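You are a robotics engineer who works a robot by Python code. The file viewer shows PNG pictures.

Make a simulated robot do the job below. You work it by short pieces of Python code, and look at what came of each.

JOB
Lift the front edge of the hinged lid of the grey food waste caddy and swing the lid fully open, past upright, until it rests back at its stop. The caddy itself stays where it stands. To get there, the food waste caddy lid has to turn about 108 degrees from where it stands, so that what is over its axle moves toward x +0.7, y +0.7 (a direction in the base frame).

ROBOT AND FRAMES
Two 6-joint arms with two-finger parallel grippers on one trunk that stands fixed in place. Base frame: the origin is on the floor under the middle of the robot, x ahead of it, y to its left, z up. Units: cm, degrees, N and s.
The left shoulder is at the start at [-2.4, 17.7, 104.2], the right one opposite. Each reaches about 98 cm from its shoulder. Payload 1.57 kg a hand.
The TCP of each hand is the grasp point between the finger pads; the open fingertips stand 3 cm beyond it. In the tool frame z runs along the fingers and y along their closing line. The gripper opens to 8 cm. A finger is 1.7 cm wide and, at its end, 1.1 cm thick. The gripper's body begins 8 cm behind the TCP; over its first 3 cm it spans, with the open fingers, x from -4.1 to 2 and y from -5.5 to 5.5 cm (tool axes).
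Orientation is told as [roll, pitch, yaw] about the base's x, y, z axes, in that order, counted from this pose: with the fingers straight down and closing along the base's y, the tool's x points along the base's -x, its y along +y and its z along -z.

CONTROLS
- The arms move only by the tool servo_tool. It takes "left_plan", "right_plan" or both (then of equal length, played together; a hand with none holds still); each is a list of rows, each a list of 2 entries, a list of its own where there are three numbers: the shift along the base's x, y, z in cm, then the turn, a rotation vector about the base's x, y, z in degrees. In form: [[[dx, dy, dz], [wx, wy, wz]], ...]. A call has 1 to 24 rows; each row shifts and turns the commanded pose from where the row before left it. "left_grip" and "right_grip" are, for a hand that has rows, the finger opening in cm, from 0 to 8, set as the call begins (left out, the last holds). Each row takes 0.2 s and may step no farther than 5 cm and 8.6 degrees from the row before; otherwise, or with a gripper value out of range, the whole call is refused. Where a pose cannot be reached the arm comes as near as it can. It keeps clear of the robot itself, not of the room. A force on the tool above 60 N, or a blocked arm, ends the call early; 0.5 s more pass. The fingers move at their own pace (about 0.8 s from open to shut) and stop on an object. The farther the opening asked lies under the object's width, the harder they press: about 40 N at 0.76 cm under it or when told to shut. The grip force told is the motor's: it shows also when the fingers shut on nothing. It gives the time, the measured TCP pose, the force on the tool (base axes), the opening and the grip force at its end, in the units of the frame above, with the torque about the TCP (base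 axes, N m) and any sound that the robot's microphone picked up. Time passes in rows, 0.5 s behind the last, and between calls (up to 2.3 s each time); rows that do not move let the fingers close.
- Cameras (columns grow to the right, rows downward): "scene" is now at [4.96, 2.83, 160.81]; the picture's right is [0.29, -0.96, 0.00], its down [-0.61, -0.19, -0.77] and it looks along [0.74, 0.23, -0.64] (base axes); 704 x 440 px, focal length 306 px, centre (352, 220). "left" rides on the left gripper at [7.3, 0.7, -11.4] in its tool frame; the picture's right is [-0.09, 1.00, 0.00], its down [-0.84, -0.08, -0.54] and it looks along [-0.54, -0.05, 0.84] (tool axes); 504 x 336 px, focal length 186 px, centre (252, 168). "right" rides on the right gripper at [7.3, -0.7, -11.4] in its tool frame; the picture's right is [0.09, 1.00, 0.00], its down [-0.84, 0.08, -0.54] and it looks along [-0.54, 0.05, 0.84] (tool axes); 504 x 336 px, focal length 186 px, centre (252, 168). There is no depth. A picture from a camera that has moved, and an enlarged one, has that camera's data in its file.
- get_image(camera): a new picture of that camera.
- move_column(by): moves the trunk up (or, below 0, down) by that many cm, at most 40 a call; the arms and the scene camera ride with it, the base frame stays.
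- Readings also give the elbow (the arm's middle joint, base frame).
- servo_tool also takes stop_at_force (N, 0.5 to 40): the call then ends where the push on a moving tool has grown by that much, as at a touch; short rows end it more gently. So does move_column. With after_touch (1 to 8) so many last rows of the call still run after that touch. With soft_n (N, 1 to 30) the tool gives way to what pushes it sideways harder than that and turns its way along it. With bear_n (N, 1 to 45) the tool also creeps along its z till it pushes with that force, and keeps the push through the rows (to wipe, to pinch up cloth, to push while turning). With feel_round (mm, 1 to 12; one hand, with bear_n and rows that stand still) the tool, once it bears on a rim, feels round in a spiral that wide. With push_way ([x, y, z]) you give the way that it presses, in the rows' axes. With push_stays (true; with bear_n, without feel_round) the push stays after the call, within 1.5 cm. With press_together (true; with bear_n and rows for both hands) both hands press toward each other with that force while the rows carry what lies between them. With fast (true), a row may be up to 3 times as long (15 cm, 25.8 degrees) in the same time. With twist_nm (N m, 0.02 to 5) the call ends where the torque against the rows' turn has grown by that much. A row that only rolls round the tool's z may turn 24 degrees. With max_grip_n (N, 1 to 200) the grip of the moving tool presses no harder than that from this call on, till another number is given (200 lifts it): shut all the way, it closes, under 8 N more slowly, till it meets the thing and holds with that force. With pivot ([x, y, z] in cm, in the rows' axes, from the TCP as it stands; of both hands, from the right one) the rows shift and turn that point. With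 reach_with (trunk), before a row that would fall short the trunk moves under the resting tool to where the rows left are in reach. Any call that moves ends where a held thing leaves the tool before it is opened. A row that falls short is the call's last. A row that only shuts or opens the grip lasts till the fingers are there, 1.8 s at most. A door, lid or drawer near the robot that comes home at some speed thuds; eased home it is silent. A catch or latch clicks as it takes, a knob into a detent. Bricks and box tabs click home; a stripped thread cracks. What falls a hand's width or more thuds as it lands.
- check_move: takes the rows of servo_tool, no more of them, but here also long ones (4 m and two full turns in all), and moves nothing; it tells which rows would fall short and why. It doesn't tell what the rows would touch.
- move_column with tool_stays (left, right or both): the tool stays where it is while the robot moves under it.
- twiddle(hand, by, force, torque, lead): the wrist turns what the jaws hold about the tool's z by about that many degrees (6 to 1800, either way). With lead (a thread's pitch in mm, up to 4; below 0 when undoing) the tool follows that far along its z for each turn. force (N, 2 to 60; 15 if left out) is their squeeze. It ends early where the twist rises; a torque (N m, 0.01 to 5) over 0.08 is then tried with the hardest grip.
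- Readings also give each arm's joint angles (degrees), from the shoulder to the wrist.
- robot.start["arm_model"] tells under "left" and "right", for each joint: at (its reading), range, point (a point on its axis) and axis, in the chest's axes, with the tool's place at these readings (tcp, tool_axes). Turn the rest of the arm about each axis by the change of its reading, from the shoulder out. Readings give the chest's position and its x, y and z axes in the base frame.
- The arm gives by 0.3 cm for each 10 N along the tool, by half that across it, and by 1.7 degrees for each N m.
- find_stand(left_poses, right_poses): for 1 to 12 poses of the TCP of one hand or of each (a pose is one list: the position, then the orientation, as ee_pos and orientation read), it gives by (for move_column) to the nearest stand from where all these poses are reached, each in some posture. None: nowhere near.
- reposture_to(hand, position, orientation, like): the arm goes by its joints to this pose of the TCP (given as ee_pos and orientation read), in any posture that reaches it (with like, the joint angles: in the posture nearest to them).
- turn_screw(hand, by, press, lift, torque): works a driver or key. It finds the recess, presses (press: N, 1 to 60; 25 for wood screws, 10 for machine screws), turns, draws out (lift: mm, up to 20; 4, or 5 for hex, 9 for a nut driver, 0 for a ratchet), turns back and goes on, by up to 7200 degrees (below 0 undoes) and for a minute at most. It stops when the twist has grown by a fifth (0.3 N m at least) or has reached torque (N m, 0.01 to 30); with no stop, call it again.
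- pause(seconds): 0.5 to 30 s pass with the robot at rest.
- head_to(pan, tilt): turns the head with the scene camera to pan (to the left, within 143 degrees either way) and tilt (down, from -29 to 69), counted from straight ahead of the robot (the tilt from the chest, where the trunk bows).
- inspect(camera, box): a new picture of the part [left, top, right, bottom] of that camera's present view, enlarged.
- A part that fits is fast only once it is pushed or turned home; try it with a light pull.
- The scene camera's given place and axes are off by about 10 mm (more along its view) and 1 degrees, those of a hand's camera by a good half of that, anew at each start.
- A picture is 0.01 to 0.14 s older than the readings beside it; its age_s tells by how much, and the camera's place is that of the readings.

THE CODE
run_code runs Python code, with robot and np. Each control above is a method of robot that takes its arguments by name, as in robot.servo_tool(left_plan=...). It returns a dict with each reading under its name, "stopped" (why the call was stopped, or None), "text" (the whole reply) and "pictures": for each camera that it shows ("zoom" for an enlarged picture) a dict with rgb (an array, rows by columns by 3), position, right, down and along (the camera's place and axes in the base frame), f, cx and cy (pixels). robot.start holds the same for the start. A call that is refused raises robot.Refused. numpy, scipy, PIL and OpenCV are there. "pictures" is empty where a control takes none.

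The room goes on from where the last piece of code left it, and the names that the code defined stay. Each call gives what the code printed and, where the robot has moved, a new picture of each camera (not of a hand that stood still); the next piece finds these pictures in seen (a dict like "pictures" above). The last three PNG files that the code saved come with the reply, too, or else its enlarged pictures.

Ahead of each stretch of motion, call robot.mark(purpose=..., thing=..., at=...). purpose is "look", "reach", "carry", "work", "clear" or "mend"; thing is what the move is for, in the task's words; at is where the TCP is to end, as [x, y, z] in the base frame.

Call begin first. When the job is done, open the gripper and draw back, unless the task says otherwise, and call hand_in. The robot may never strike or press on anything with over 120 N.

Request:
begin()

```text
The code runs in /workdir/runs/start0.
time_s: 0.0
left_ee_pos: [29.67, 34.66, 139.58]
left_orientation: [0.1, 0.0, -0.1]
left_contact_force: [-0.4, 0.8, 0.5]
left_moment: [0.02, 0.02, -0.01]
left_gripper_width: 8.02
left_finger_force: 0.0
left_joint angles: [31.7, 6.0, 0.0, 36.2, 2.4, 86.1, -31.7]
left_elbow: [3.36, 19.44, 138.05]
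right_ee_pos: [28.63, 1.67, 139.62]
right_orientation: [0.1, 0.1, 0.0]
right_contact_force: [0.6, 1.2, -0.4]
right_moment: [0.01, 0.02, 0.0]
right_gripper_width: 8.0
right_finger_force: 0.1
right_joint angles: [-36.3, 6.4, 0.0, 36.5, -2.7, 86.3, 36.3]
right_elbow: [3.35, -15.47, 137.96]
trunk travel left (down, up): [-32.1, 0.6]
chest position: [-5.37, -0.05, 104.4]
chest axes: [[0.9968, 0.0004, -0.0797], [-0.0004, 1.0, 0.0], [0.0797, 0.0, 0.9968]]
head pan, tilt: [17.0, 39.5]
at 0 s; pictures: scene, right, left
```

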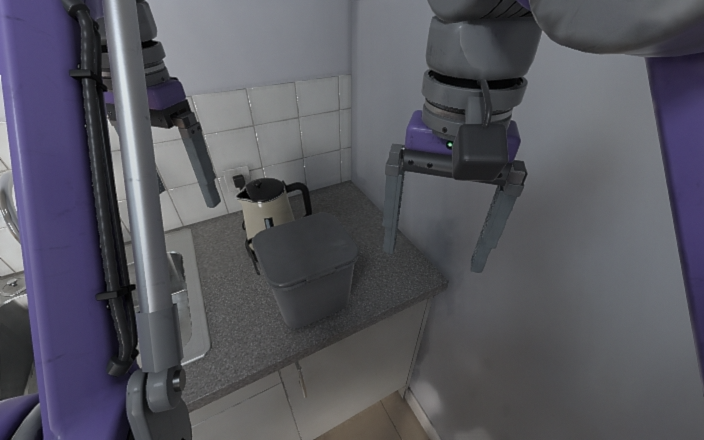

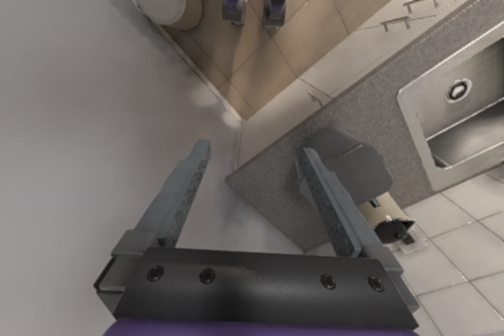

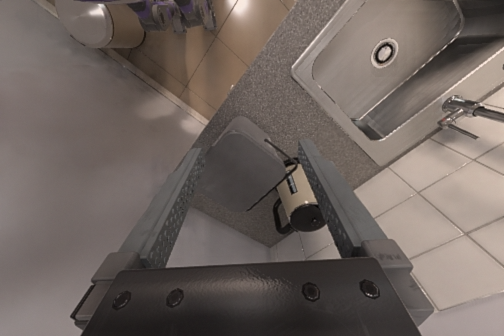

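```python
from PIL import Image
S=robot.start
print(S.keys())
P=S['pictures']
for k,p in P.items():
    print(k,{a:(np.round(b,3) if a!='rgb' else b.shape) for a,b in p.items()})
z1=robot.inspect(camera='scene',box=[215,160,405,345])
z2=robot.inspect(camera='left',box=[175,95,335,245])
z3=robot.inspect(camera='right',box=[280,110,425,255])
for i,z in enumerate([z1,z2,z3]):
    p=z['pictures']['zoom']
    print({a:(np.round(b,3) if a!='rgb' else b.shape) for a,b in p.items()})
    Image.fromarray(p['rgb']).save(f'z{i}.png')
print(S['arm_model'])
```

```text
dict_keys(['stopped', 'text', 'time_s', 'left_ee_pos', 'left_orientation', 'left_contact_force', 'left_moment', 'left_gripper_width', 'left_finger_force', 'left_joint angles', 'left_elbow', 'right_ee_pos', 'right_orientation', 'right_contact_force', 'right_moment', 'right_gripper_width', 'right_finger_force', 'right_joint angles', 'right_elbow', 'trunk travel left (down, up)', 'chest position', 'chest axes', 'head pan, tilt', 'pictures', 'arm_model'])
scene {'position': array([  4.96,   2.83, 160.81]), 'right': array([ 0.292, -0.956,  0.   ]), 'down': array([-0.608, -0.186, -0.772]), 'along': array([ 0.738,  0.226, -0.636]), 'f': np.float64(306.4), 'cx': np.float64(352.0), 'cy': np.float64(220.0), 'age_s': np.float64(0.016), 'rgb': (440, 704, 3)}
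right {'position': array([ 21.2 ,   1.04, 151.14]), 'right': array([-0.092,  0.996,  0.001]), 'down': array([0.837, 0.077, 0.542]), 'along': array([ 0.539,  0.051, -0.841]), 'f': np.float64(185.9), 'cx': np.float64(252.0), 'cy': np.float64(168.0), 'age_s': np.float64(0.026), 'rgb': (336, 504, 3)}
left {'position': array([ 22.25,  35.33, 151.  ]), 'right': array([ 0.092,  0.996, -0.   ]), 'down': array([ 0.837, -0.077,  0.542]), 'along': array([ 0.54, -0.05, -0.84]), 'f': np.float64(185.9), 'cx': np.float64(252.0), 'cy': np.float64(168.0), 'age_s': np.float64(0.014), 'rgb': (336, 504, 3)}
{'position': array([  4.96,   2.83, 160.81]), 'right': array([ 0.292, -0.956,  0.   ]), 'down': array([-0.608, -0.186, -0.772]), 'along': array([ 0.738,  0.226, -0.636]), 'f': np.float64(728.8), 'cx': np.float64(451.9), 'cy': np.float64(142.7), 'age_s': np.float64(0.016), 'rgb': (440, 704, 3)}
{'position': array([ 22.25,  35.33, 151.  ]), 'right': array([ 0.092,  0.996, -0.   ]), 'down': array([ 0.837, -0.077,  0.542]), 'along': array([ 0.54, -0.05, -0.84]), 'f': np.float64(416.4), 'cx': np.float64(245.3), 'cy': np.float64(163.5), 'age_s': np.float64(0.014), 'rgb': (336, 504, 3)}
{'position': array([ 21.2 ,   1.04, 151.14]), 'right': array([-0.092,  0.996,  0.001]), 'down': array([0.837, 0.077, 0.542]), 'along': array([ 0.539,  0.051, -0.841]), 'f': np.float64(430.8), 'cx': np.float64(19.1), 'cy': np.float64(134.4), 'age_s': np.float64(0.026), 'rgb': (336, 504, 3)}
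{'left': {'at': [31.66, 5.95, 0.0, 36.24, 2.4, 86.11, -31.72], 'range': [[-129.0, 129.0], [-52.0, 84.0], [0.0, 0.0], [28.0, 167.0], [-164.0, 164.0], [-115.0, 115.0], [-172.0, 172.0]], 'point': [[3.0, 17.66, -16.19], [3.0, 17.66, 0.0], [3.91, 18.22, 10.24], [6.03, 19.52, 34.14], [21.97, 29.35, 59.69], [30.48, 34.6, 59.69], [31.0, 34.6, 53.21]], 'axis': [[0.0, 0.0, 1.0], [0.0, 0.0, 0.0], [0.0, 0.0, 0.0], [0.0, 0.0, 0.0], [-0.8512, -0.5249, 0.0], [-0.5244, 0.8504, -0.0419], [-0.0797, -0.0001, 0.9968]], 'slides': [False, False, False, False, False, False, False], 'tcp': [32.24, 34.6, 37.76], 'tool_axes': [[-0.9968, -0.0004, -0.0797], [-0.0004, 1.0, 0.0], [0.0797, 0.0001, -0.9968]]}, 'right': {'at': [-36.26, 6.4, 0.0, 36.47, -2.71, 86.3, 36.33], 'range': [[-129.0, 129.0], [-52.0, 84.0], [0.0, 0.0], [28.0, 167.0], [-164.0, 164.0], [-115.0, 115.0], [-172.0, 172.0]], 'point': [[3.0, -17.66, -16.19], [3.0, -17.66, 0.0], [3.93, -16.98, 10.23], [6.09, -15.39, 34.11], [21.27, -4.26, 59.58], [29.34, 1.66, 59.58], [29.85, 1.66, 53.1]], 'axis': [[0.0, 0.0, -1.0], [0.0, 0.0, 0.0], [0.0, 0.0, 0.0], [0.0, 0.0, 0.0], [0.8064, 0.5914, 0.0], [-0.5908, 0.8055, -0.0473], [0.0799, 0.0001, -0.9968]], 'slides': [False, False, False, False, False, False, False], 'tcp': [31.09, 1.66, 37.65], 'tool_axes': [[-0.9968, -0.0003, -0.0799], [-0.0003, 1.0, 0.0], [0.0799, 0.0001, -0.9968]]}}
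at 0 s; pictures: z0.png, z1.png, z2.png
```

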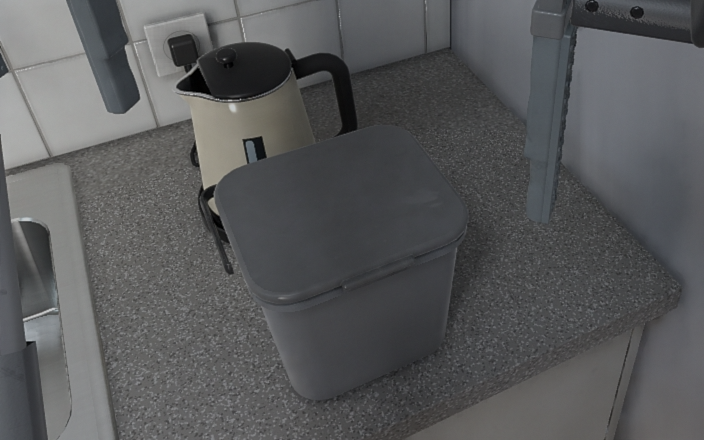

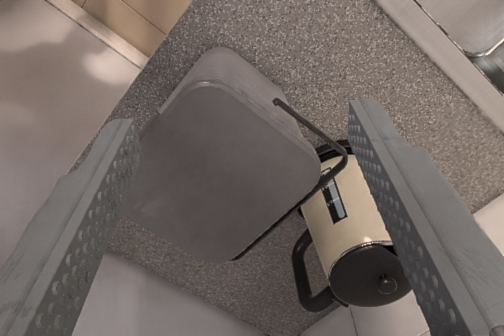

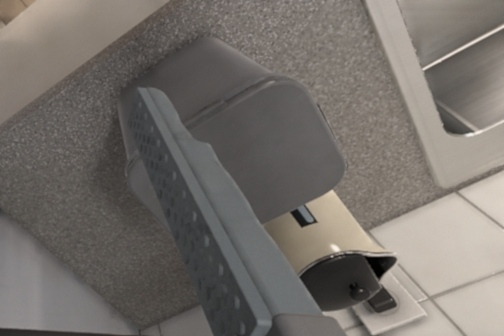

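```python
import cv2
def zoom(cam,box,name,gain=1.0,scale=1):
    z=robot.inspect(camera=cam,box=box)
    p=z['pictures']['zoom']
    im=np.clip(p['rgb'].astype(float)*gain,0,255).astype(np.uint8)
    if scale!=1:
        im=cv2.resize(im,None,fx=scale,fy=scale,interpolation=cv2.INTER_CUBIC)
    Image.fromarray(im).save(name)
    print(name,{a:(np.round(b,3) if a!='rgb' else b.shape) for a,b in p.items()})
    return p
A=zoom('scene',[240,205,372,335],'a.png',2.0,2)
B=zoom('left',[195,108,310,218],'b.png',1.5,3)
C=zoom('right',[290,120,400,212],'c.png',1.7,3)
```

```text
a.png {'position': array([  4.96,   2.83, 160.81]), 'right': array([ 0.292, -0.956,  0.   ]), 'down': array([-0.608, -0.186, -0.772]), 'along': array([ 0.738,  0.226, -0.636]), 'f': np.float64(1037.2), 'cx': np.float64(507.7), 'cy': np.float64(50.8), 'age_s': np.float64(0.016), 'rgb': (440, 704, 3)}
b.png {'position': array([ 22.25,  35.33, 151.  ]), 'right': array([ 0.092,  0.996, -0.   ]), 'down': array([ 0.837, -0.077,  0.542]), 'along': array([ 0.54, -0.05, -0.84]), 'f': np.float64(567.8), 'cx': np.float64(250.5), 'cy': np.float64(183.3), 'age_s': np.float64(0.014), 'rgb': (336, 504, 3)}
c.png {'position': array([ 21.2 ,   1.04, 151.14]), 'right': array([-0.092,  0.996,  0.001]), 'down': array([0.837, 0.077, 0.542]), 'along': array([ 0.539,  0.051, -0.841]), 'f': np.float64(678.9), 'cx': np.float64(-87.7), 'cy': np.float64(175.3), 'age_s': np.float64(0.026), 'rgb': (336, 504, 3)}
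at 0 s; pictures: a.png, b.png, c.png
```

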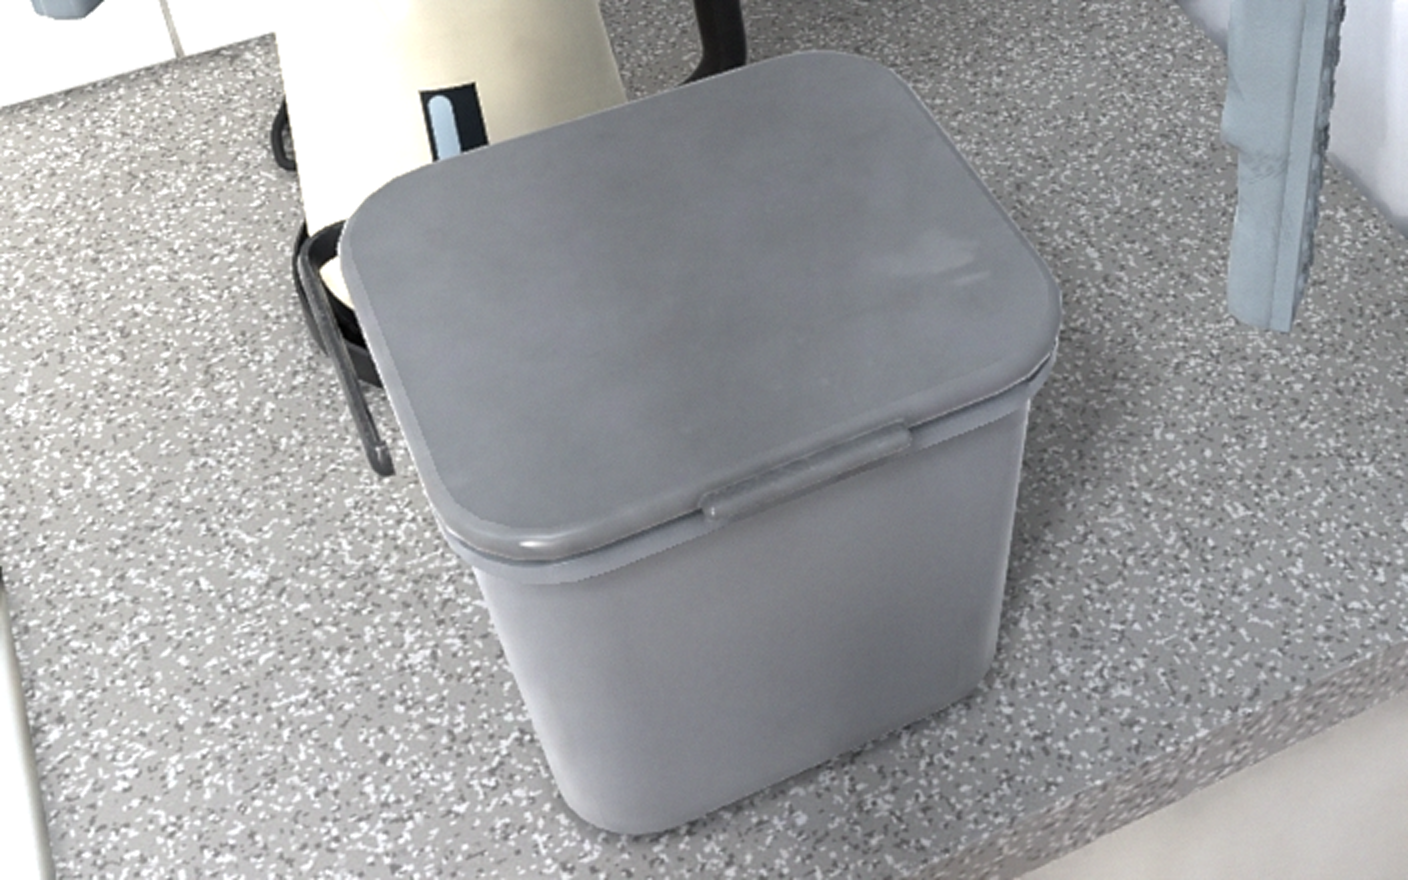

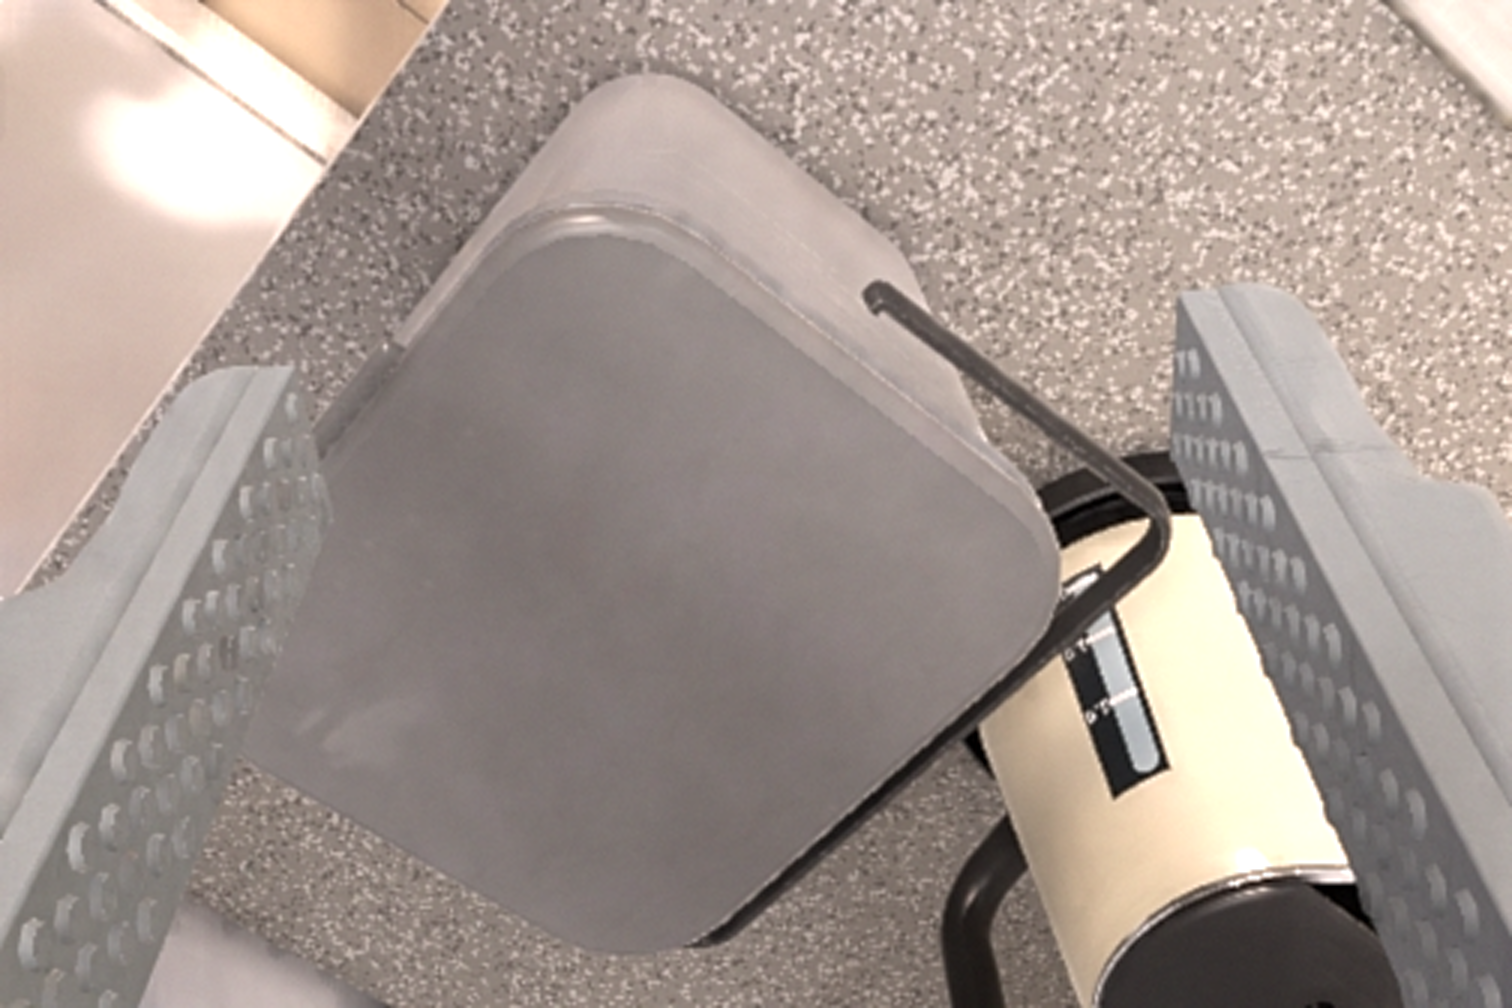

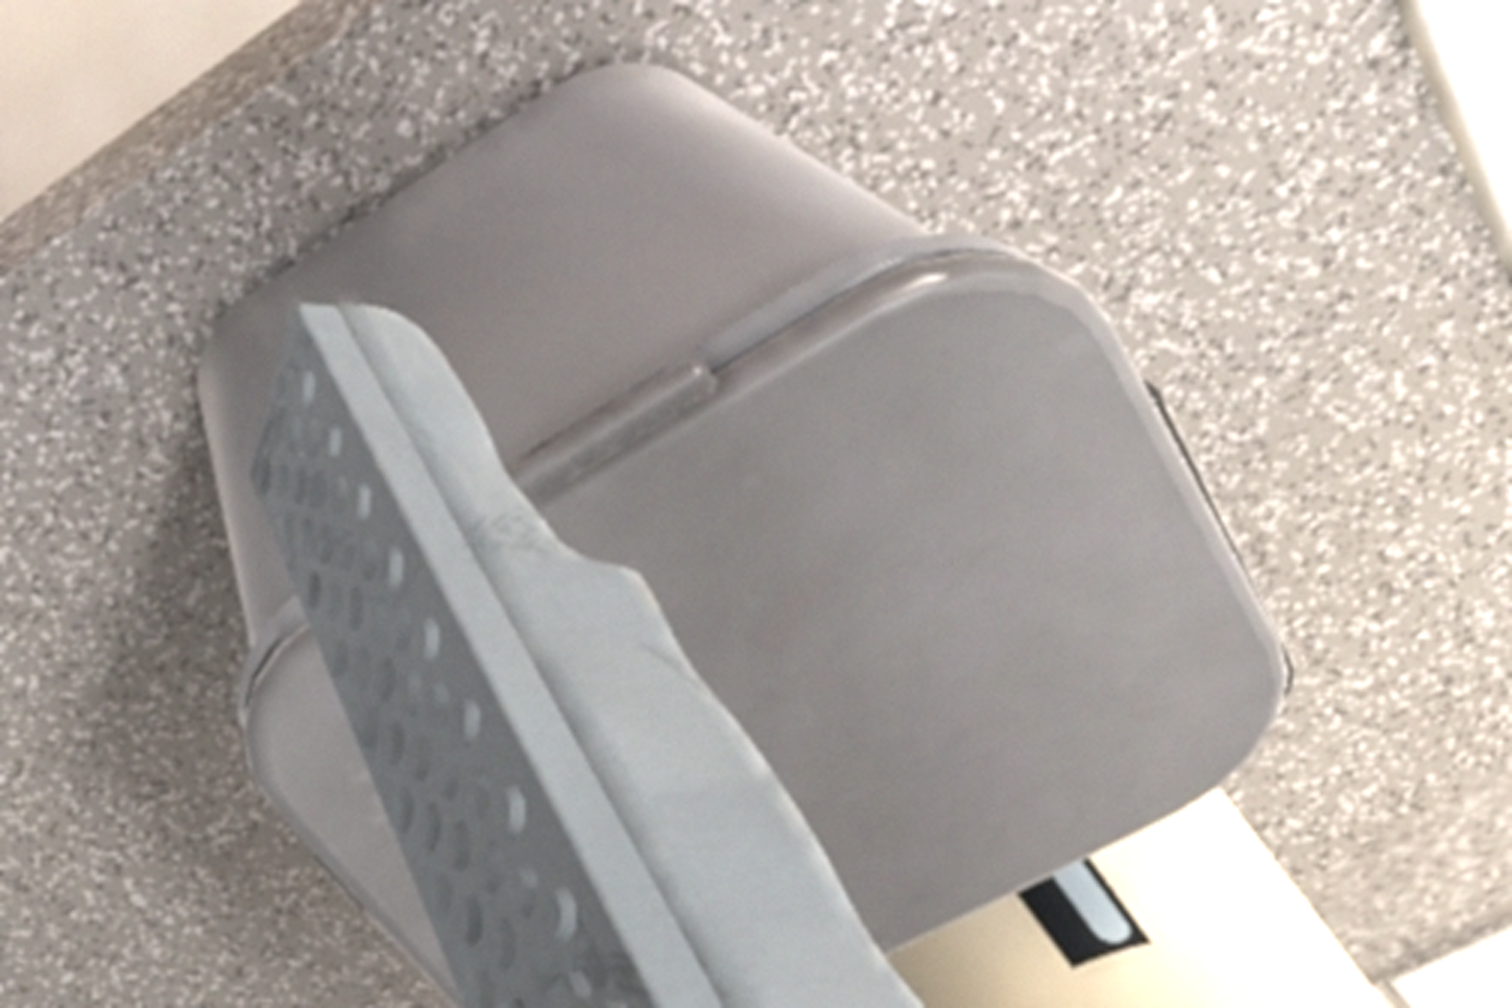

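```python
def ray(p,u,v,s=1):
    u=(u+0.5)/s; v=(v+0.5)/s
    d=np.array(p['along'])+np.array(p['right'])*(u-p['cx'])/p['f']+np.array(p['down'])*(v-p['cy'])/p['f']
    return np.array(p['position'],float),d/np.linalg.norm(d)
def tri(rays):
    M=np.zeros((3,3));b=np.zeros(3)
    for o,d in rays:
        Q=np.eye(3)-np.outer(d,d);M+=Q;b+=Q@o
    x=np.linalg.solve(M,b)
    return np.round(x,2),[round(float(np.linalg.norm(np.cross(x-o,d))),2) for o,d in rays]
def onz(r,z):
    o,d=r;return o+d*(z-o[2])/d[2]
def proj(p,X,s=1):
    X=np.atleast_2d(X)-np.array(p['position'])
    z=X@np.array(p['along'])
    return np.c_[(X@np.array(p['right'])/z*p['f']+p['cx'])*s-0.5,(X@np.array(p['down'])/z*p['f']+p['cy'])*s-0.5]
print('tabL',tri([ray(A,708,517,2),ray(B,393,345,3),ray(C,700,363,3)]))
print('kw1',tri([ray(A,420,92,2),ray(B,1168,770,3),ray(C,1147,941,3)]))
print('kw2',tri([ray(A,475,82,2),ray(B,1115,797,3),ray(C,1072,967,3)]))
print('pivot',tri([ray(A,381,466,2),ray(B,875,297,3)]))
print('smudge',tri([ray(A,970,277,2),ray(B,308,722,3)]))
Z1,Z2,Z3=[z['pictures']['zoom'] for z in (z1,z2,z3)]
print('knob',tri([ray(Z1,226,55),ray(Z2,388,287),ray(Z3,357,293)]))
print('counter corner',tri([ray(P['scene'],448,282),ray(P['right'],226,180)]))
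print('counter back corner',tri([ray(P['scene'],352,181),ray(P['right'],305,252),ray(P['left'],269,247)]))
```

```text
tabL (array([ 40.85,  24.1 , 111.02]), [0.53, 0.17, 0.39])
kw1 (array([ 59.63,  45.32, 108.04]), [0.67, 0.24, 0.47])
kw2 (array([ 60.86,  43.62, 107.95]), [0.75, 0.27, 0.5])
pivot (array([ 42.77,  36.89, 106.71]), [0.18, 0.18])
smudge (array([ 52.93,  19.17, 111.16]), [0.16, 0.16])
knob (array([ 65.29,  49.21, 115.18]), [0.69, 0.32, 0.53])
counter corner (array([ 59.19,  -4.92, 100.38]), [0.95, 0.95])
counter back corner (array([107.9 ,  35.85,  93.25]), [1.8, 1.32, 0.52])
at 0 s; pictures: none, as the robot has not moved
```

```python
def tiles(cam,boxes):
    return [robot.inspect(camera=cam,box=b)['pictures']['zoom'] for b in boxes]
TS=tiles('scene',[[x,y,x+128,y+80] for x in (180,260,340) for y in (180,240,300,350)])
TL=tiles('left',[[x,y,x+96,y+64] for x,y in [(200,70),(240,30),(250,70),(270,100),(310,130),(200,190),(280,0),(340,20),(420,80)]])
TR=tiles('right',[[x,y,x+96,y+64] for x,y in [(220,140),(240,190),(300,90),(340,70),(350,120),(370,160),(400,20),(400,60)]])
def ortho(T,z,x0=0,x1=110,y0=-15,y1=85,res=0.1):
    xs=np.arange(x0,x1,res);ys=np.arange(y0,y1,res)
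    X,Y=np.meshgrid(xs,ys)
    pts=np.c_[X.ravel(),Y.ravel(),np.full(X.size,z)]
    out=np.zeros(X.shape+(3,),np.uint8)
    for p in T:
        uv=proj(p,pts).astype(np.float32)
        u=uv[:,0].reshape(X.shape);v=uv[:,1].reshape(X.shape)
        h,w=p['rgb'].shape[:2]
        m=(u>1)&(u<w-2)&(v>1)&(v<h-2)
        im=cv2.remap(p['rgb'],u,v,cv2.INTER_LINEAR)
        out[m]=im[m]
    return out
OS,OL,OR=[ortho(T,91.0) for T in (TS,TL,TR)]
for n,o in zip('slr',(OS,OL,OR)):
    Image.fromarray(np.clip(o*1.5,0,255).astype(np.uint8)[::-1]).save(f'o{n}.png')
```

```text
Traceback (most recent call last):
  File "code4", line 4, in <module>
    TL=tiles('left',[[x,y,x+96,y+64] for x,y in [(200,70),(240,30),(250,70),(270,100),(310,130),(200,190),(280,0),(340,20),(420,80)]])
  File "code4", line 2, in tiles
    return [robot.inspect(camera=cam,box=b)['pictures']['zoom'] for b in boxes]
            ~~~~~~~~~~~~~^^^^^^^^^^^^^^^^^^
Refused: 516 is not a number from 0 to 504
at 0 s; pictures: 025_zoom.png, 026_zoom.png, 027_zoom.png
```

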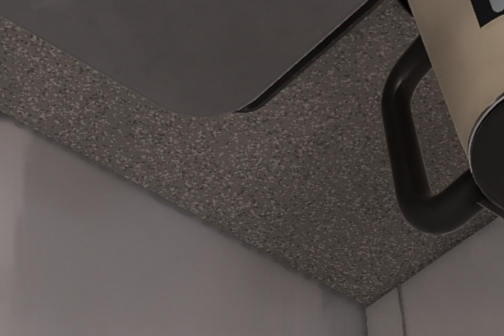

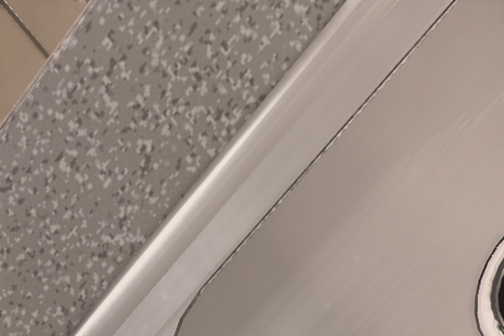

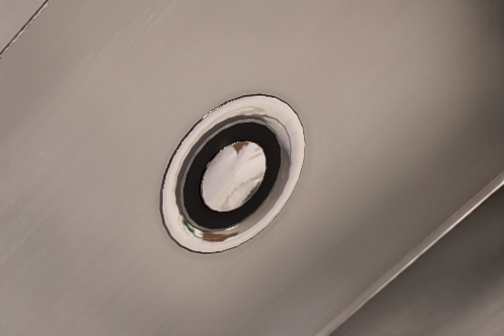

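```python
TL=tiles('left',[[x,y,x+96,y+64] for x,y in [(190,90),(230,40),(250,70),(270,100),(310,130),(200,190),(270,0)]])
TR=tiles('right',[[x,y,x+96,y+64] for x,y in [(220,140),(240,190),(300,90),(340,70),(350,120),(370,160),(400,20),(400,60)]])
def ortho(T,z,x0=0,x1=110,y0=-15,y1=85,res=0.1):
    xs=np.arange(x0,x1,res);ys=np.arange(y0,y1,res)
    X,Y=np.meshgrid(xs,ys)
    pts=np.c_[X.ravel(),Y.ravel(),np.full(X.size,z)]
    out=np.zeros(X.shape+(3,),np.uint8)
    for p in T:
        uv=proj(p,pts).astype(np.float32)
        u=uv[:,0].reshape(X.shape);v=uv[:,1].reshape(X.shape)
        h,w=p['rgb'].shape[:2]
        m=(u>1)&(u<w-2)&(v>1)&(v<h-2)
        im=cv2.remap(p['rgb'],u,v,cv2.INTER_LINEAR)
        out[m]=im[m]
    return out
OS,OL,OR=[ortho(T,91.0) for T in (TS,TL,TR)]
for n,o in zip('slr',(OS,OL,OR)):
    Image.fromarray(np.clip(o*1.5,0,255).astype(np.uint8)[::-1]).save(f'o{n}.png')
```

```text
at 0 s; pictures: os.png, ol.png, or.png
```

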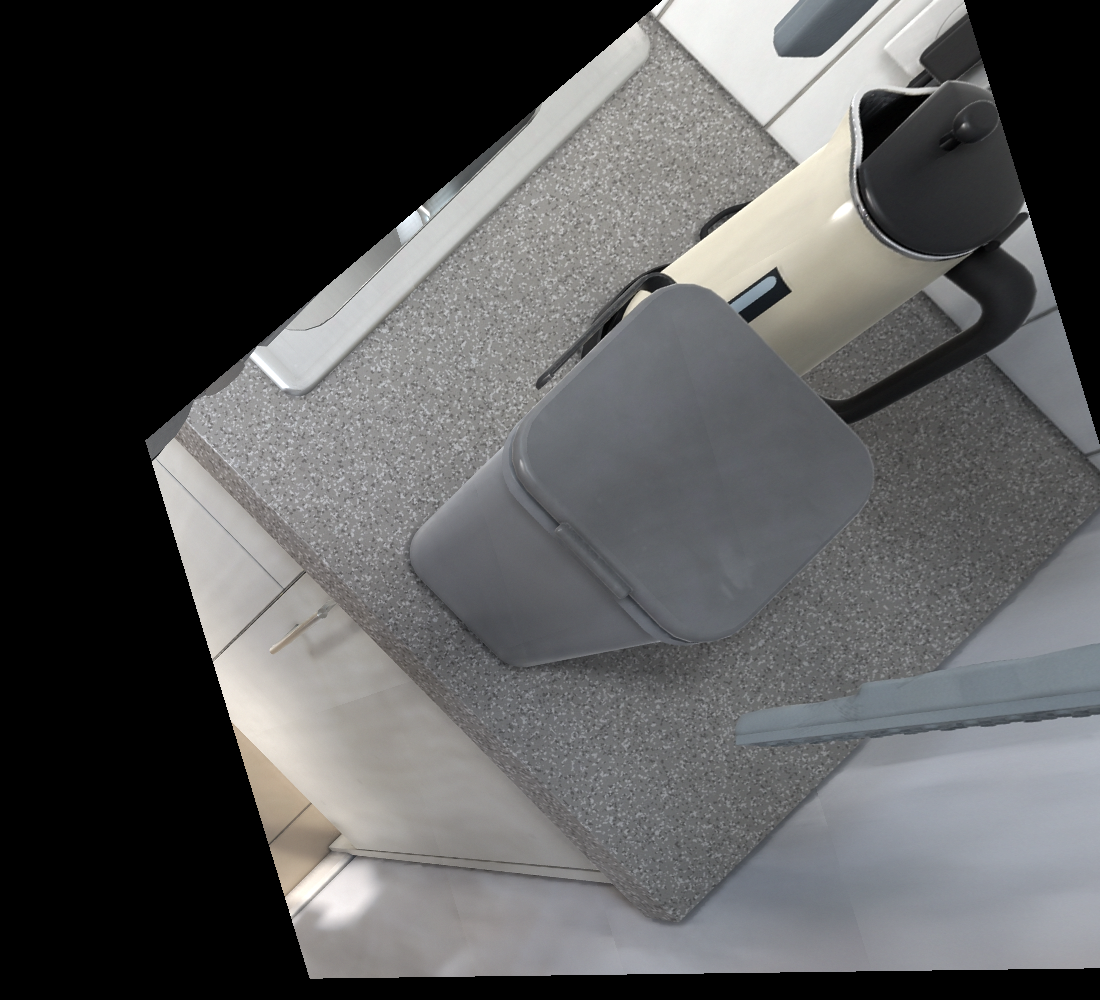

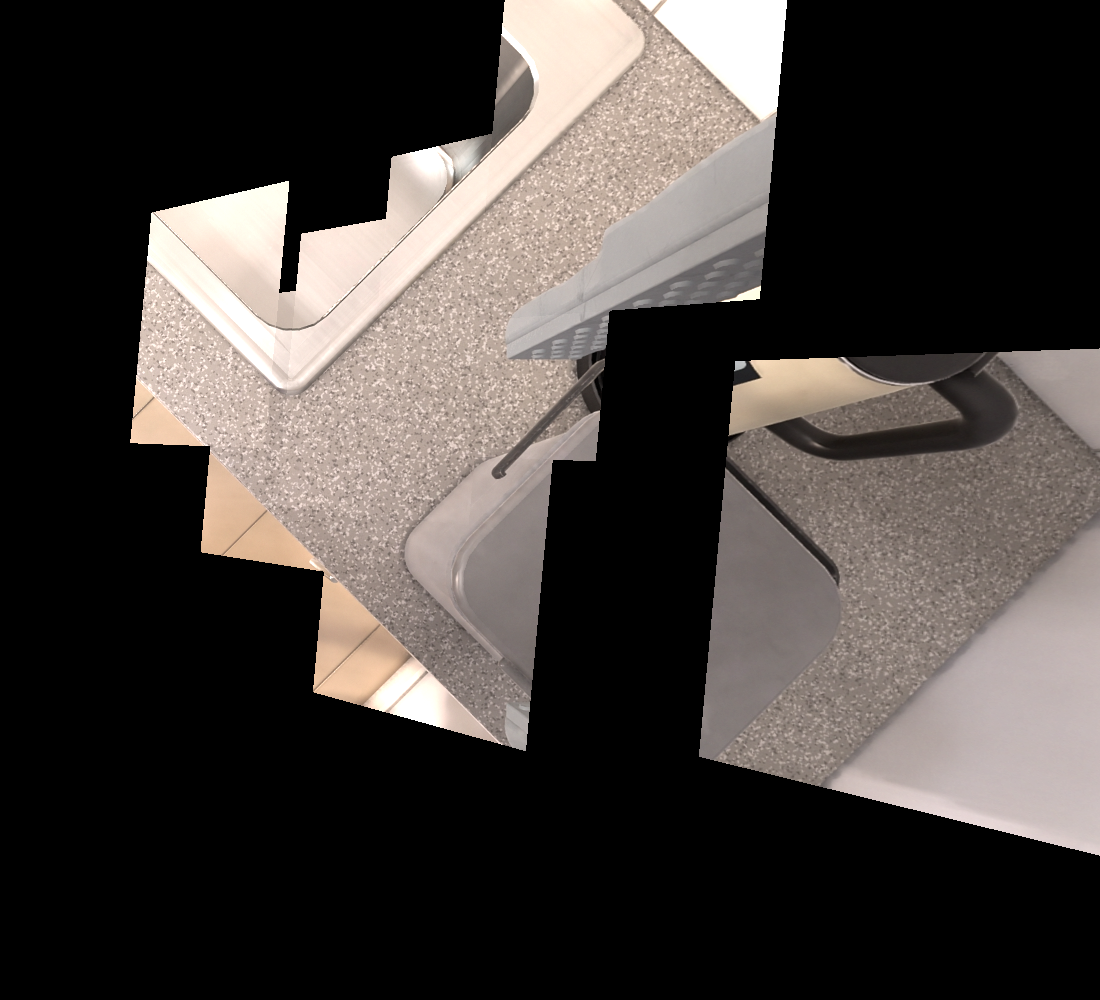

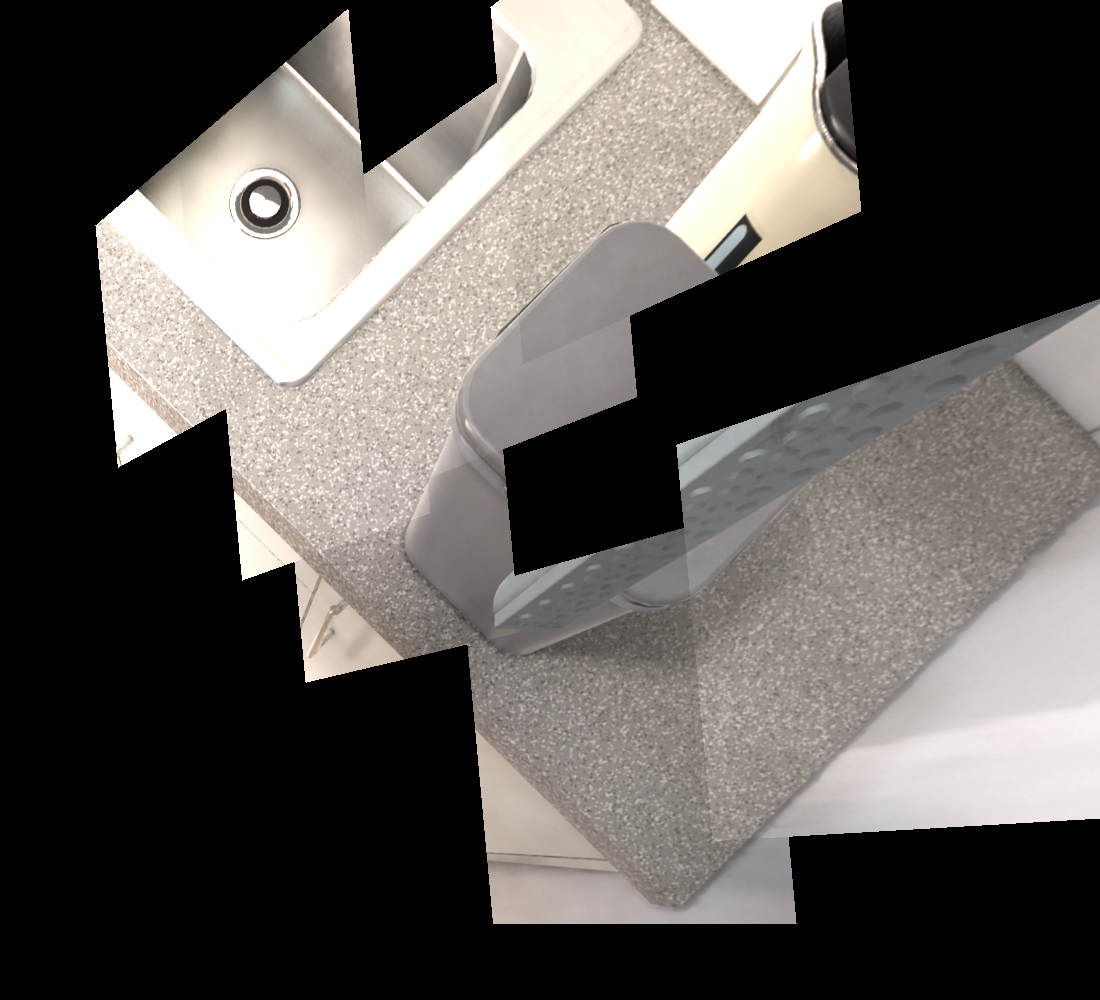

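```python
from scipy.spatial.transform import Rotation as Rot
from scipy.optimize import least_squares
def hp(o):
    g=cv2.cvtColor(o,cv2.COLOR_RGB2GRAY).astype(np.float32)
    return cv2.GaussianBlur(g,(0,0),1.0)-cv2.GaussianBlur(g,(0,0),4), g>0
def match(o1,o2,h=20,s=28,step=25,thr=0.6,x0=0,y0=-15,res=0.1):
    g1,m1=hp(o1);g2,m2=hp(o2);out=[]
    for r in range(h+s,g1.shape[0]-h-s,step):
        for c in range(h+s,g1.shape[1]-h-s,step):
            if not m1[r-h:r+h+1,c-h:c+h+1].all() or not m2[r-h:r+h+1,c-h:c+h+1].all(): continue
            t=g1[r-h:r+h+1,c-h:c+h+1]
            if min(t[:h,:h].std(),t[h:,:h].std(),t[:h,h:].std(),t[h:,h:].std())<2.5: continue
            R=cv2.matchTemplate(g2[r-h-s:r+h+s+1,c-h-s:c+h+s+1],t,cv2.TM_CCOEFF_NORMED)
            _,mx,_,(j,i)=cv2.minMaxLoc(R)
            if mx<thr or i in(0,2*s) or j in (0,2*s): continue
            R2=R.copy();R2[max(0,i-4):i+5,max(0,j-4):j+5]=0
            if R2.max()>0.62*mx: continue
            dj=0.5*(R[i,j-1]-R[i,j+1])/(R[i,j-1]-2*mx+R[i,j+1]);di=0.5*(R[i-1,j]-R[i+1,j])/(R[i-1,j]-2*mx+R[i+1,j])
            out.append([x0+c*res,y0+r*res,x0+(c+j+dj-s)*res,y0+(r+i+di-s)*res,mx])
    return np.array(out)
MSL=match(OS,OL);MSR=match(OS,OR);MLR=match(OL,OR)
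for M in (MSL,MSR,MLR): print(len(M),np.median(M[:,2:4]-M[:,:2],0),np.std(M[:,2:4]-M[:,:2],0))
def camR(p): return np.c_[p['right'],p['down'],p['along']]
def corr(p,e):
    R=camR(p);q=dict(p)
    q['position']=np.array(p['position'])+R@e[:3]
    R2=R@Rot.from_rotvec(np.radians(e[3:6])).as_matrix()
    q['right'],q['down'],q['along']=R2.T
    return q
def cray(p,e,dirs): # nominal world dirs -> corrected
    R=camR(p);q=corr(p,e)
    d=np.atleast_2d(dirs)@np.linalg.inv(R).T@camR(q).T
    return q['position'],d/np.linalg.norm(d,axis=1,keepdims=True)
def plane(p,e,xy,z,z0=91.0):
    o,d=cray(p,e,np.c_[xy,np.full(len(xy),z0)]-p['position'])
    return (o+d*((z-o[2])/d[:,2])[:,None])[:,:2]
pts3=[[(0,ray(A,420,92,2)),(1,ray(B,1168,770,3)),(2,ray(C,1147,941,3))],
      [(0,ray(A,475,82,2)),(1,ray(B,1115,797,3)),(2,ray(C,1072,967,3))]]
CP=[P['scene'],P['left'],P['right']]
sig=np.array([[.6,.6,1.0,.6,.6,.6],[.35,.35,.5,.35,.35,.35],[.35,.35,.5,.35,.35,.35]])
def tri_(rays):
    M=np.zeros((3,3));b=np.zeros(3)
    for o,d in rays:
        Q=np.eye(3)-np.outer(d,d);M+=Q;b+=Q@o
    return np.linalg.solve(M,b)
def res0(x):
    E=x[:18].reshape(3,6);z=x[18];r=[(E/sig).ravel()]
    for (i,j),M in zip([(0,1),(0,2),(1,2)],(MSL,MSR,MLR)):
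        r.append(((plane(CP[i],E[i],M[:,:2],z)-plane(CP[j],E[j],M[:,2:4],z))/0.05).ravel())
    for pt in pts3:
        rs=[]
        for i,(o,d) in pt:
            o,d=cray(CP[i],E[i],d);rs.append((o,d[0]))
        X=tri_(rs)
        for o,d in rs: r.append(np.cross(X-o,d)/0.07)
    return np.concatenate(r)
sol=least_squares(res0,np.r_[np.zeros(18),91],loss='soft_l1',f_scale=2)
E=sol.x[:18].reshape(3,6);zc=sol.x[18]
print(np.round(E,2),zc,np.std(sol.fun[18:]),np.round(sol.fun[-18:],1))
print(np.round(np.sqrt(np.diag(np.linalg.inv(sol.jac.T@sol.jac))),2))
Ac,Bc,Cc=corr(A,E[0]),corr(B,E[1]),corr(C,E[2])
print('tabL',tri([ray(Ac,708,517,2),ray(Bc,393,345,3),ray(Cc,700,363,3)]))
print('smudge',tri([ray(Ac,970,277,2),ray(Bc,308,722,3)]))
print('pivot',tri([ray(Ac,381,466,2),ray(Bc,875,297,3)]))
```

```text
197 [-0.45467072  0.27384872] [0.437338   0.16427989]
287 [-0.17065506  1.44209595] [0.29796166 0.3482039 ]
198 [-0.21658974  1.11609573] [0.15638364 0.28798776]
[[-0.57  0.45  0.06  0.21 -0.32 -0.32]
 [-0.16  0.12  0.23  0.42  0.19 -0.11]
 [ 0.03  0.07 -0.27  0.33 -0.28  0.08]] 92.06949955094782 0.16026110180395886 [ 0.2  0.3  0.4 -0.1 -0.8 -0.2 -0.3  0.3  0.1 -0.2 -0.6 -0.6  0.1  0.8
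  0.3  0.2 -0.1  0.1]
[0.27 0.26 0.44 0.04 0.18 0.15 0.36 0.24 0.35 0.03 0.13 0.19 0.32 0.24
 0.35 0.03 0.13 0.19 0.88]
tabL (array([ 40.58,  24.33, 110.96]), [0.03, 0.08, 0.06])
smudge (array([ 51.85,  19.71, 111.92]), [0.0, 0.0])
pivot (array([ 41.85,  36.93, 107.58]), [0.12, 0.12])
at 0 s; pictures: none, as the robot has not moved
```

```python
def axes(deg):
    a=np.radians(deg);return np.array([np.cos(a),np.sin(a),0]),np.array([-np.sin(a),np.cos(a),0])
U,V=axes(45);Zv=np.array([0,0,1.])
def ortho2(p,z,u0=40,u1=72,v0=-31,v1=1,res=0.03,gain=1.8,grid=True):
    us=np.arange(u1,u0,-res);vs=np.arange(v1,v0,-res)
    Vv,Uu=np.meshgrid(vs,us)
    pts=Uu.ravel()[:,None]*U+Vv.ravel()[:,None]*V+z*Zv
    uv=proj(p,pts).astype(np.float32)
    im=cv2.remap(p['rgb'],uv[:,0].reshape(Uu.shape),uv[:,1].reshape(Uu.shape),cv2.INTER_CUBIC)
    im=np.clip(im*float(gain),0,255).astype(np.uint8)
    if grid:
        for u in range(int(u0),int(u1)+1):
            for v in range(int(v0),int(v1)+1):
                cv2.circle(im,(int(round((v1-v)/res)),int(round((u1-u)/res))),1,(255,0,0),-1)
            if u%2==0: cv2.putText(im,str(u),(2,int((u1-u)/res)+4),0,0.45,(255,255,0),1)
        for v in range(int(v0),int(v1)+1):
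            if v%2==0: cv2.putText(im,str(v),(int((v1-v)/res)-10,12),0,0.45,(255,255,0),1)
    return im
for n,p in zip('abc',(Ac,Bc,Cc)):
    Image.fromarray(ortho2(p,111.9)).save(f'o{n}.png')
```

```text
at 0 s; pictures: oa.png, ob.png, oc.png
```

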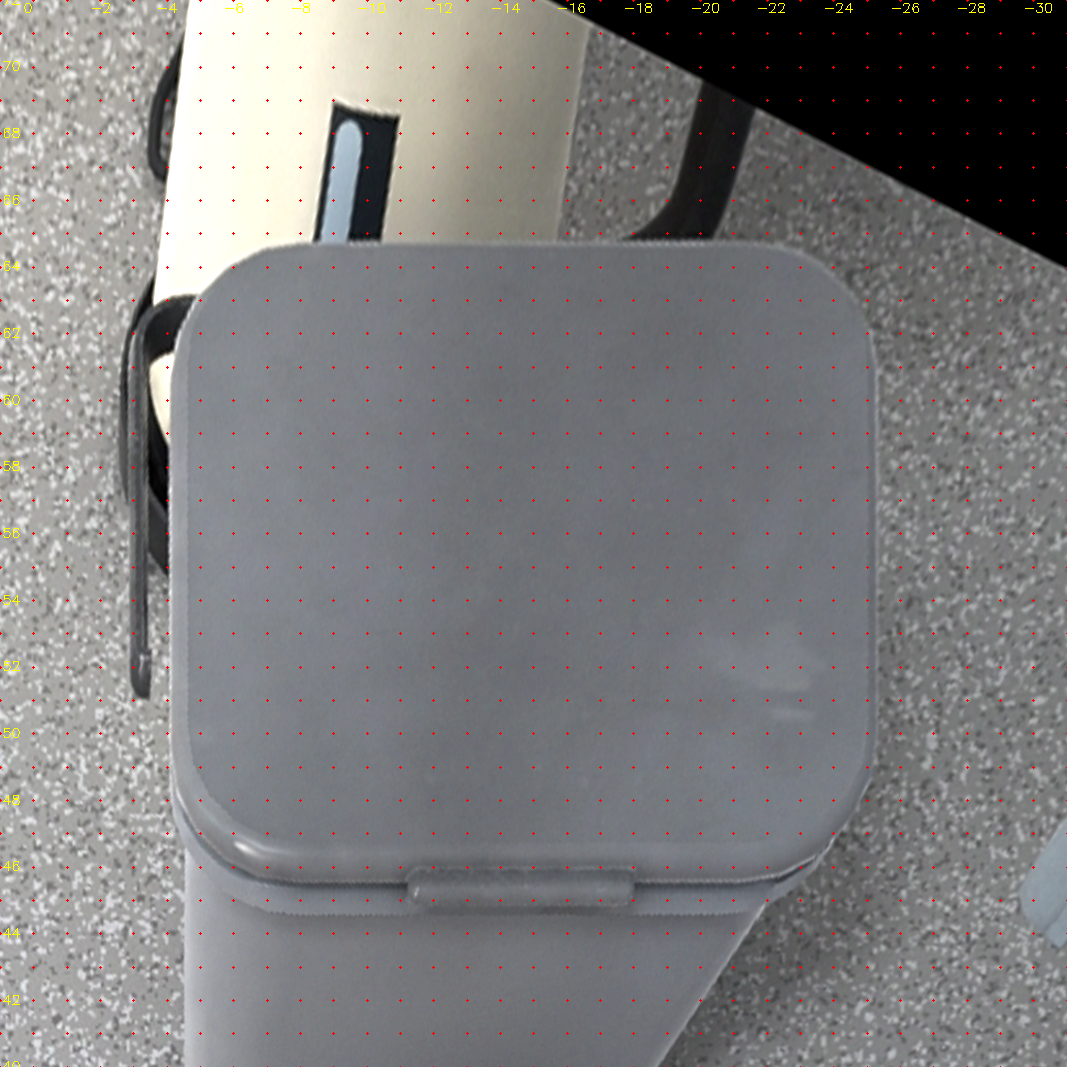

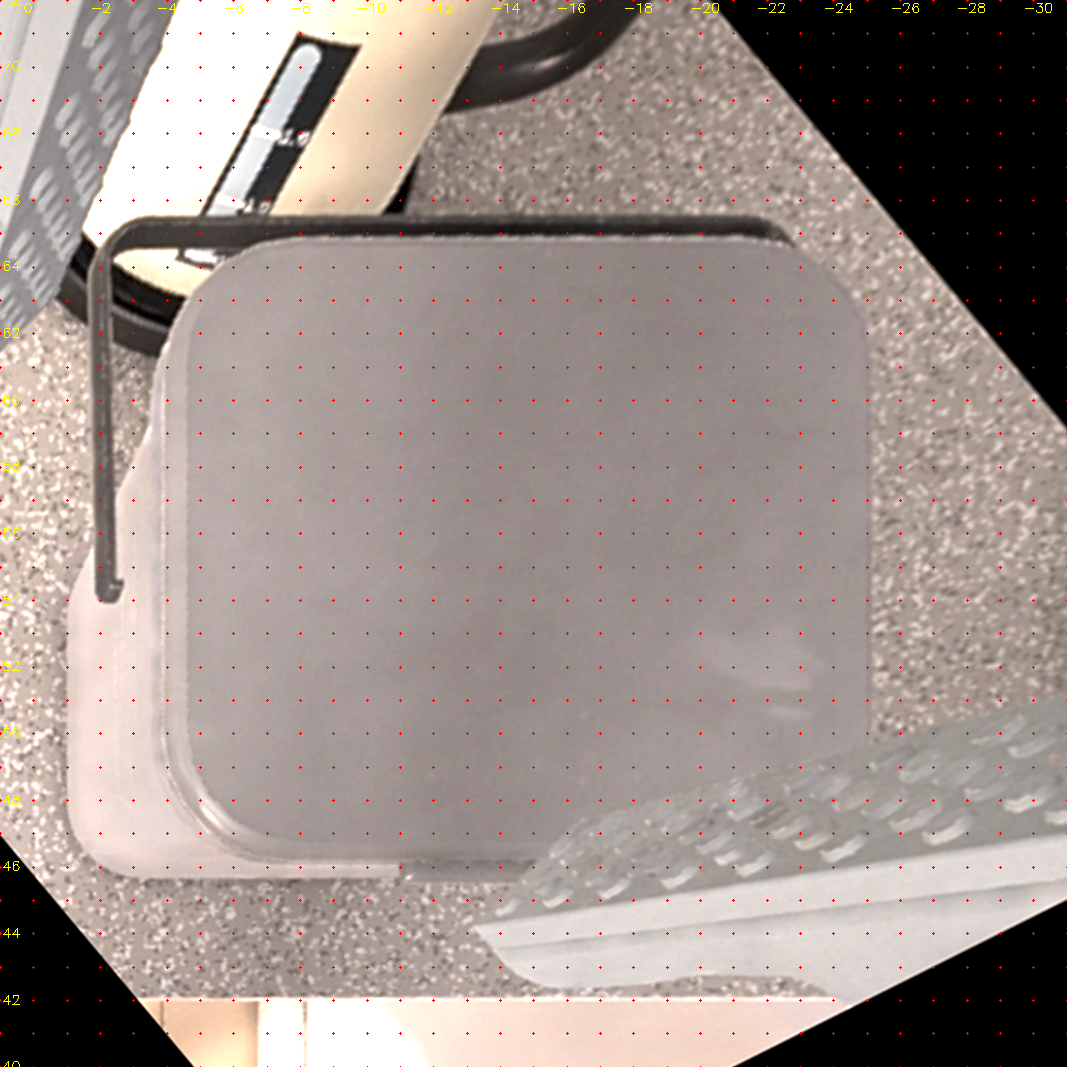

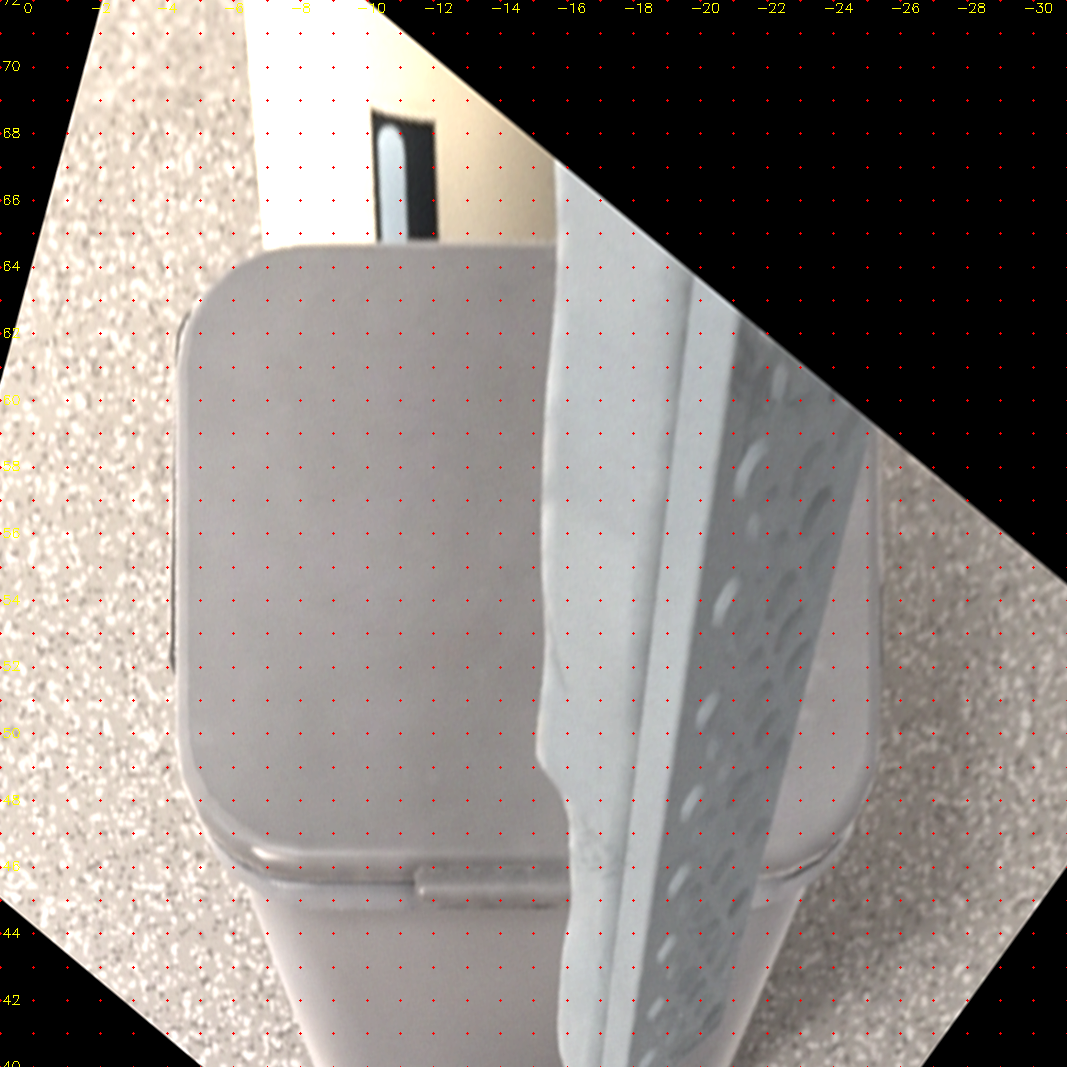

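```python
Rref=np.diag([-1.,1,-1])
def Rof(o): return Rot.from_euler('xyz',o,degrees=True).as_matrix()@Rref
def ori(R): return Rot.from_matrix(R@Rref.T).as_euler('xyz',degrees=True)
def W(u,v,z): return u*U+v*V+z*Zv
def uvz(X): X=np.array(X);return np.round(np.stack([X@U,X@V,X@Zv],-1),2)
def Rtool(phi,psi):
    ps=np.radians(psi);z=np.cos(ps)*U-np.sin(ps)*V;y=Zv;x=np.cross(y,z)
    return Rot.from_rotvec(np.radians(phi)*V).as_matrix()@np.c_[x,y,z]
def rows_of(p0,R0,poses):
    rows=[]
    for p,R in poses:
        rows.append([[float(a) for a in p-p0],[float(a) for a in Rot.from_matrix(R@R0.T).as_rotvec(degrees=True)]]);p0,R0=p,R
    return rows
def line(p0,R0,p1,R1,n,ease=False):
    rv=Rot.from_matrix(R1@R0.T).as_rotvec();out=[]
    for i in range(1,n+1):
        s=i/n
        if ease: s=0.5*s+0.5*(3*s*s-2*s**3)
        out.append((p0+(p1-p0)*s,Rot.from_rotvec(rv*s).as_matrix()@R0))
    return out
def tcp_for(tip,R,w): # tip: middle of the lower finger's inner tip edge
    return tip-R@np.array([0,-w/2,3.0])
Hu,Hz=65.1,110.9;w=4.3
def lidpt(th,r,n=0,v=-14):
    t=np.radians(th);return W(Hu-r*np.cos(t)+n*np.sin(t),v,Hz+r*np.sin(t)+n*np.cos(t))
for hand,ps0,ps1,ph1 in [('left',15,40,65),('left',0,35,60),('right',0,0,35)]:
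    p0=np.array(S[hand+'_ee_pos']);R0=Rof(S[hand+'_orientation'])
    R1=Rtool(12,ps0);p1=tcp_for(W(42.5,-13.5,110),R1,w)
    poses=line(p0,R0,p1,R1,6)
    for th in np.linspace(0,108,13):
        s=th/108
        R=Rtool(12+(ph1-12)*s,ps0+(ps1-ps0)*s)
        poses.append((tcp_for(lidpt(th,np.interp(th,[0,8,20,108],[18.9,18.9,17.3,15.5])),R,w),R))
    r=robot.check_move(**{hand+'_plan':rows_of(p0,R0,poses)})
    print(hand,ps0,ps1,ph1,r['text'],'\n')
```

```text
left 15 40 65 every row is in reach 

left 0 35 60 every row is in reach 

right 0 0 35 right hand would fall short: row 19 (row 19: the arm is stretched; short by 1.0 cm and 1.0 degrees; no clear posture reaches the last pose from here; it does with the tool turned by [11.0, -11.0, 0.0] degrees about the base axes; with reach_with the robot looks for a place from which the rows are in reach)
at 0 s; pictures: scene
```

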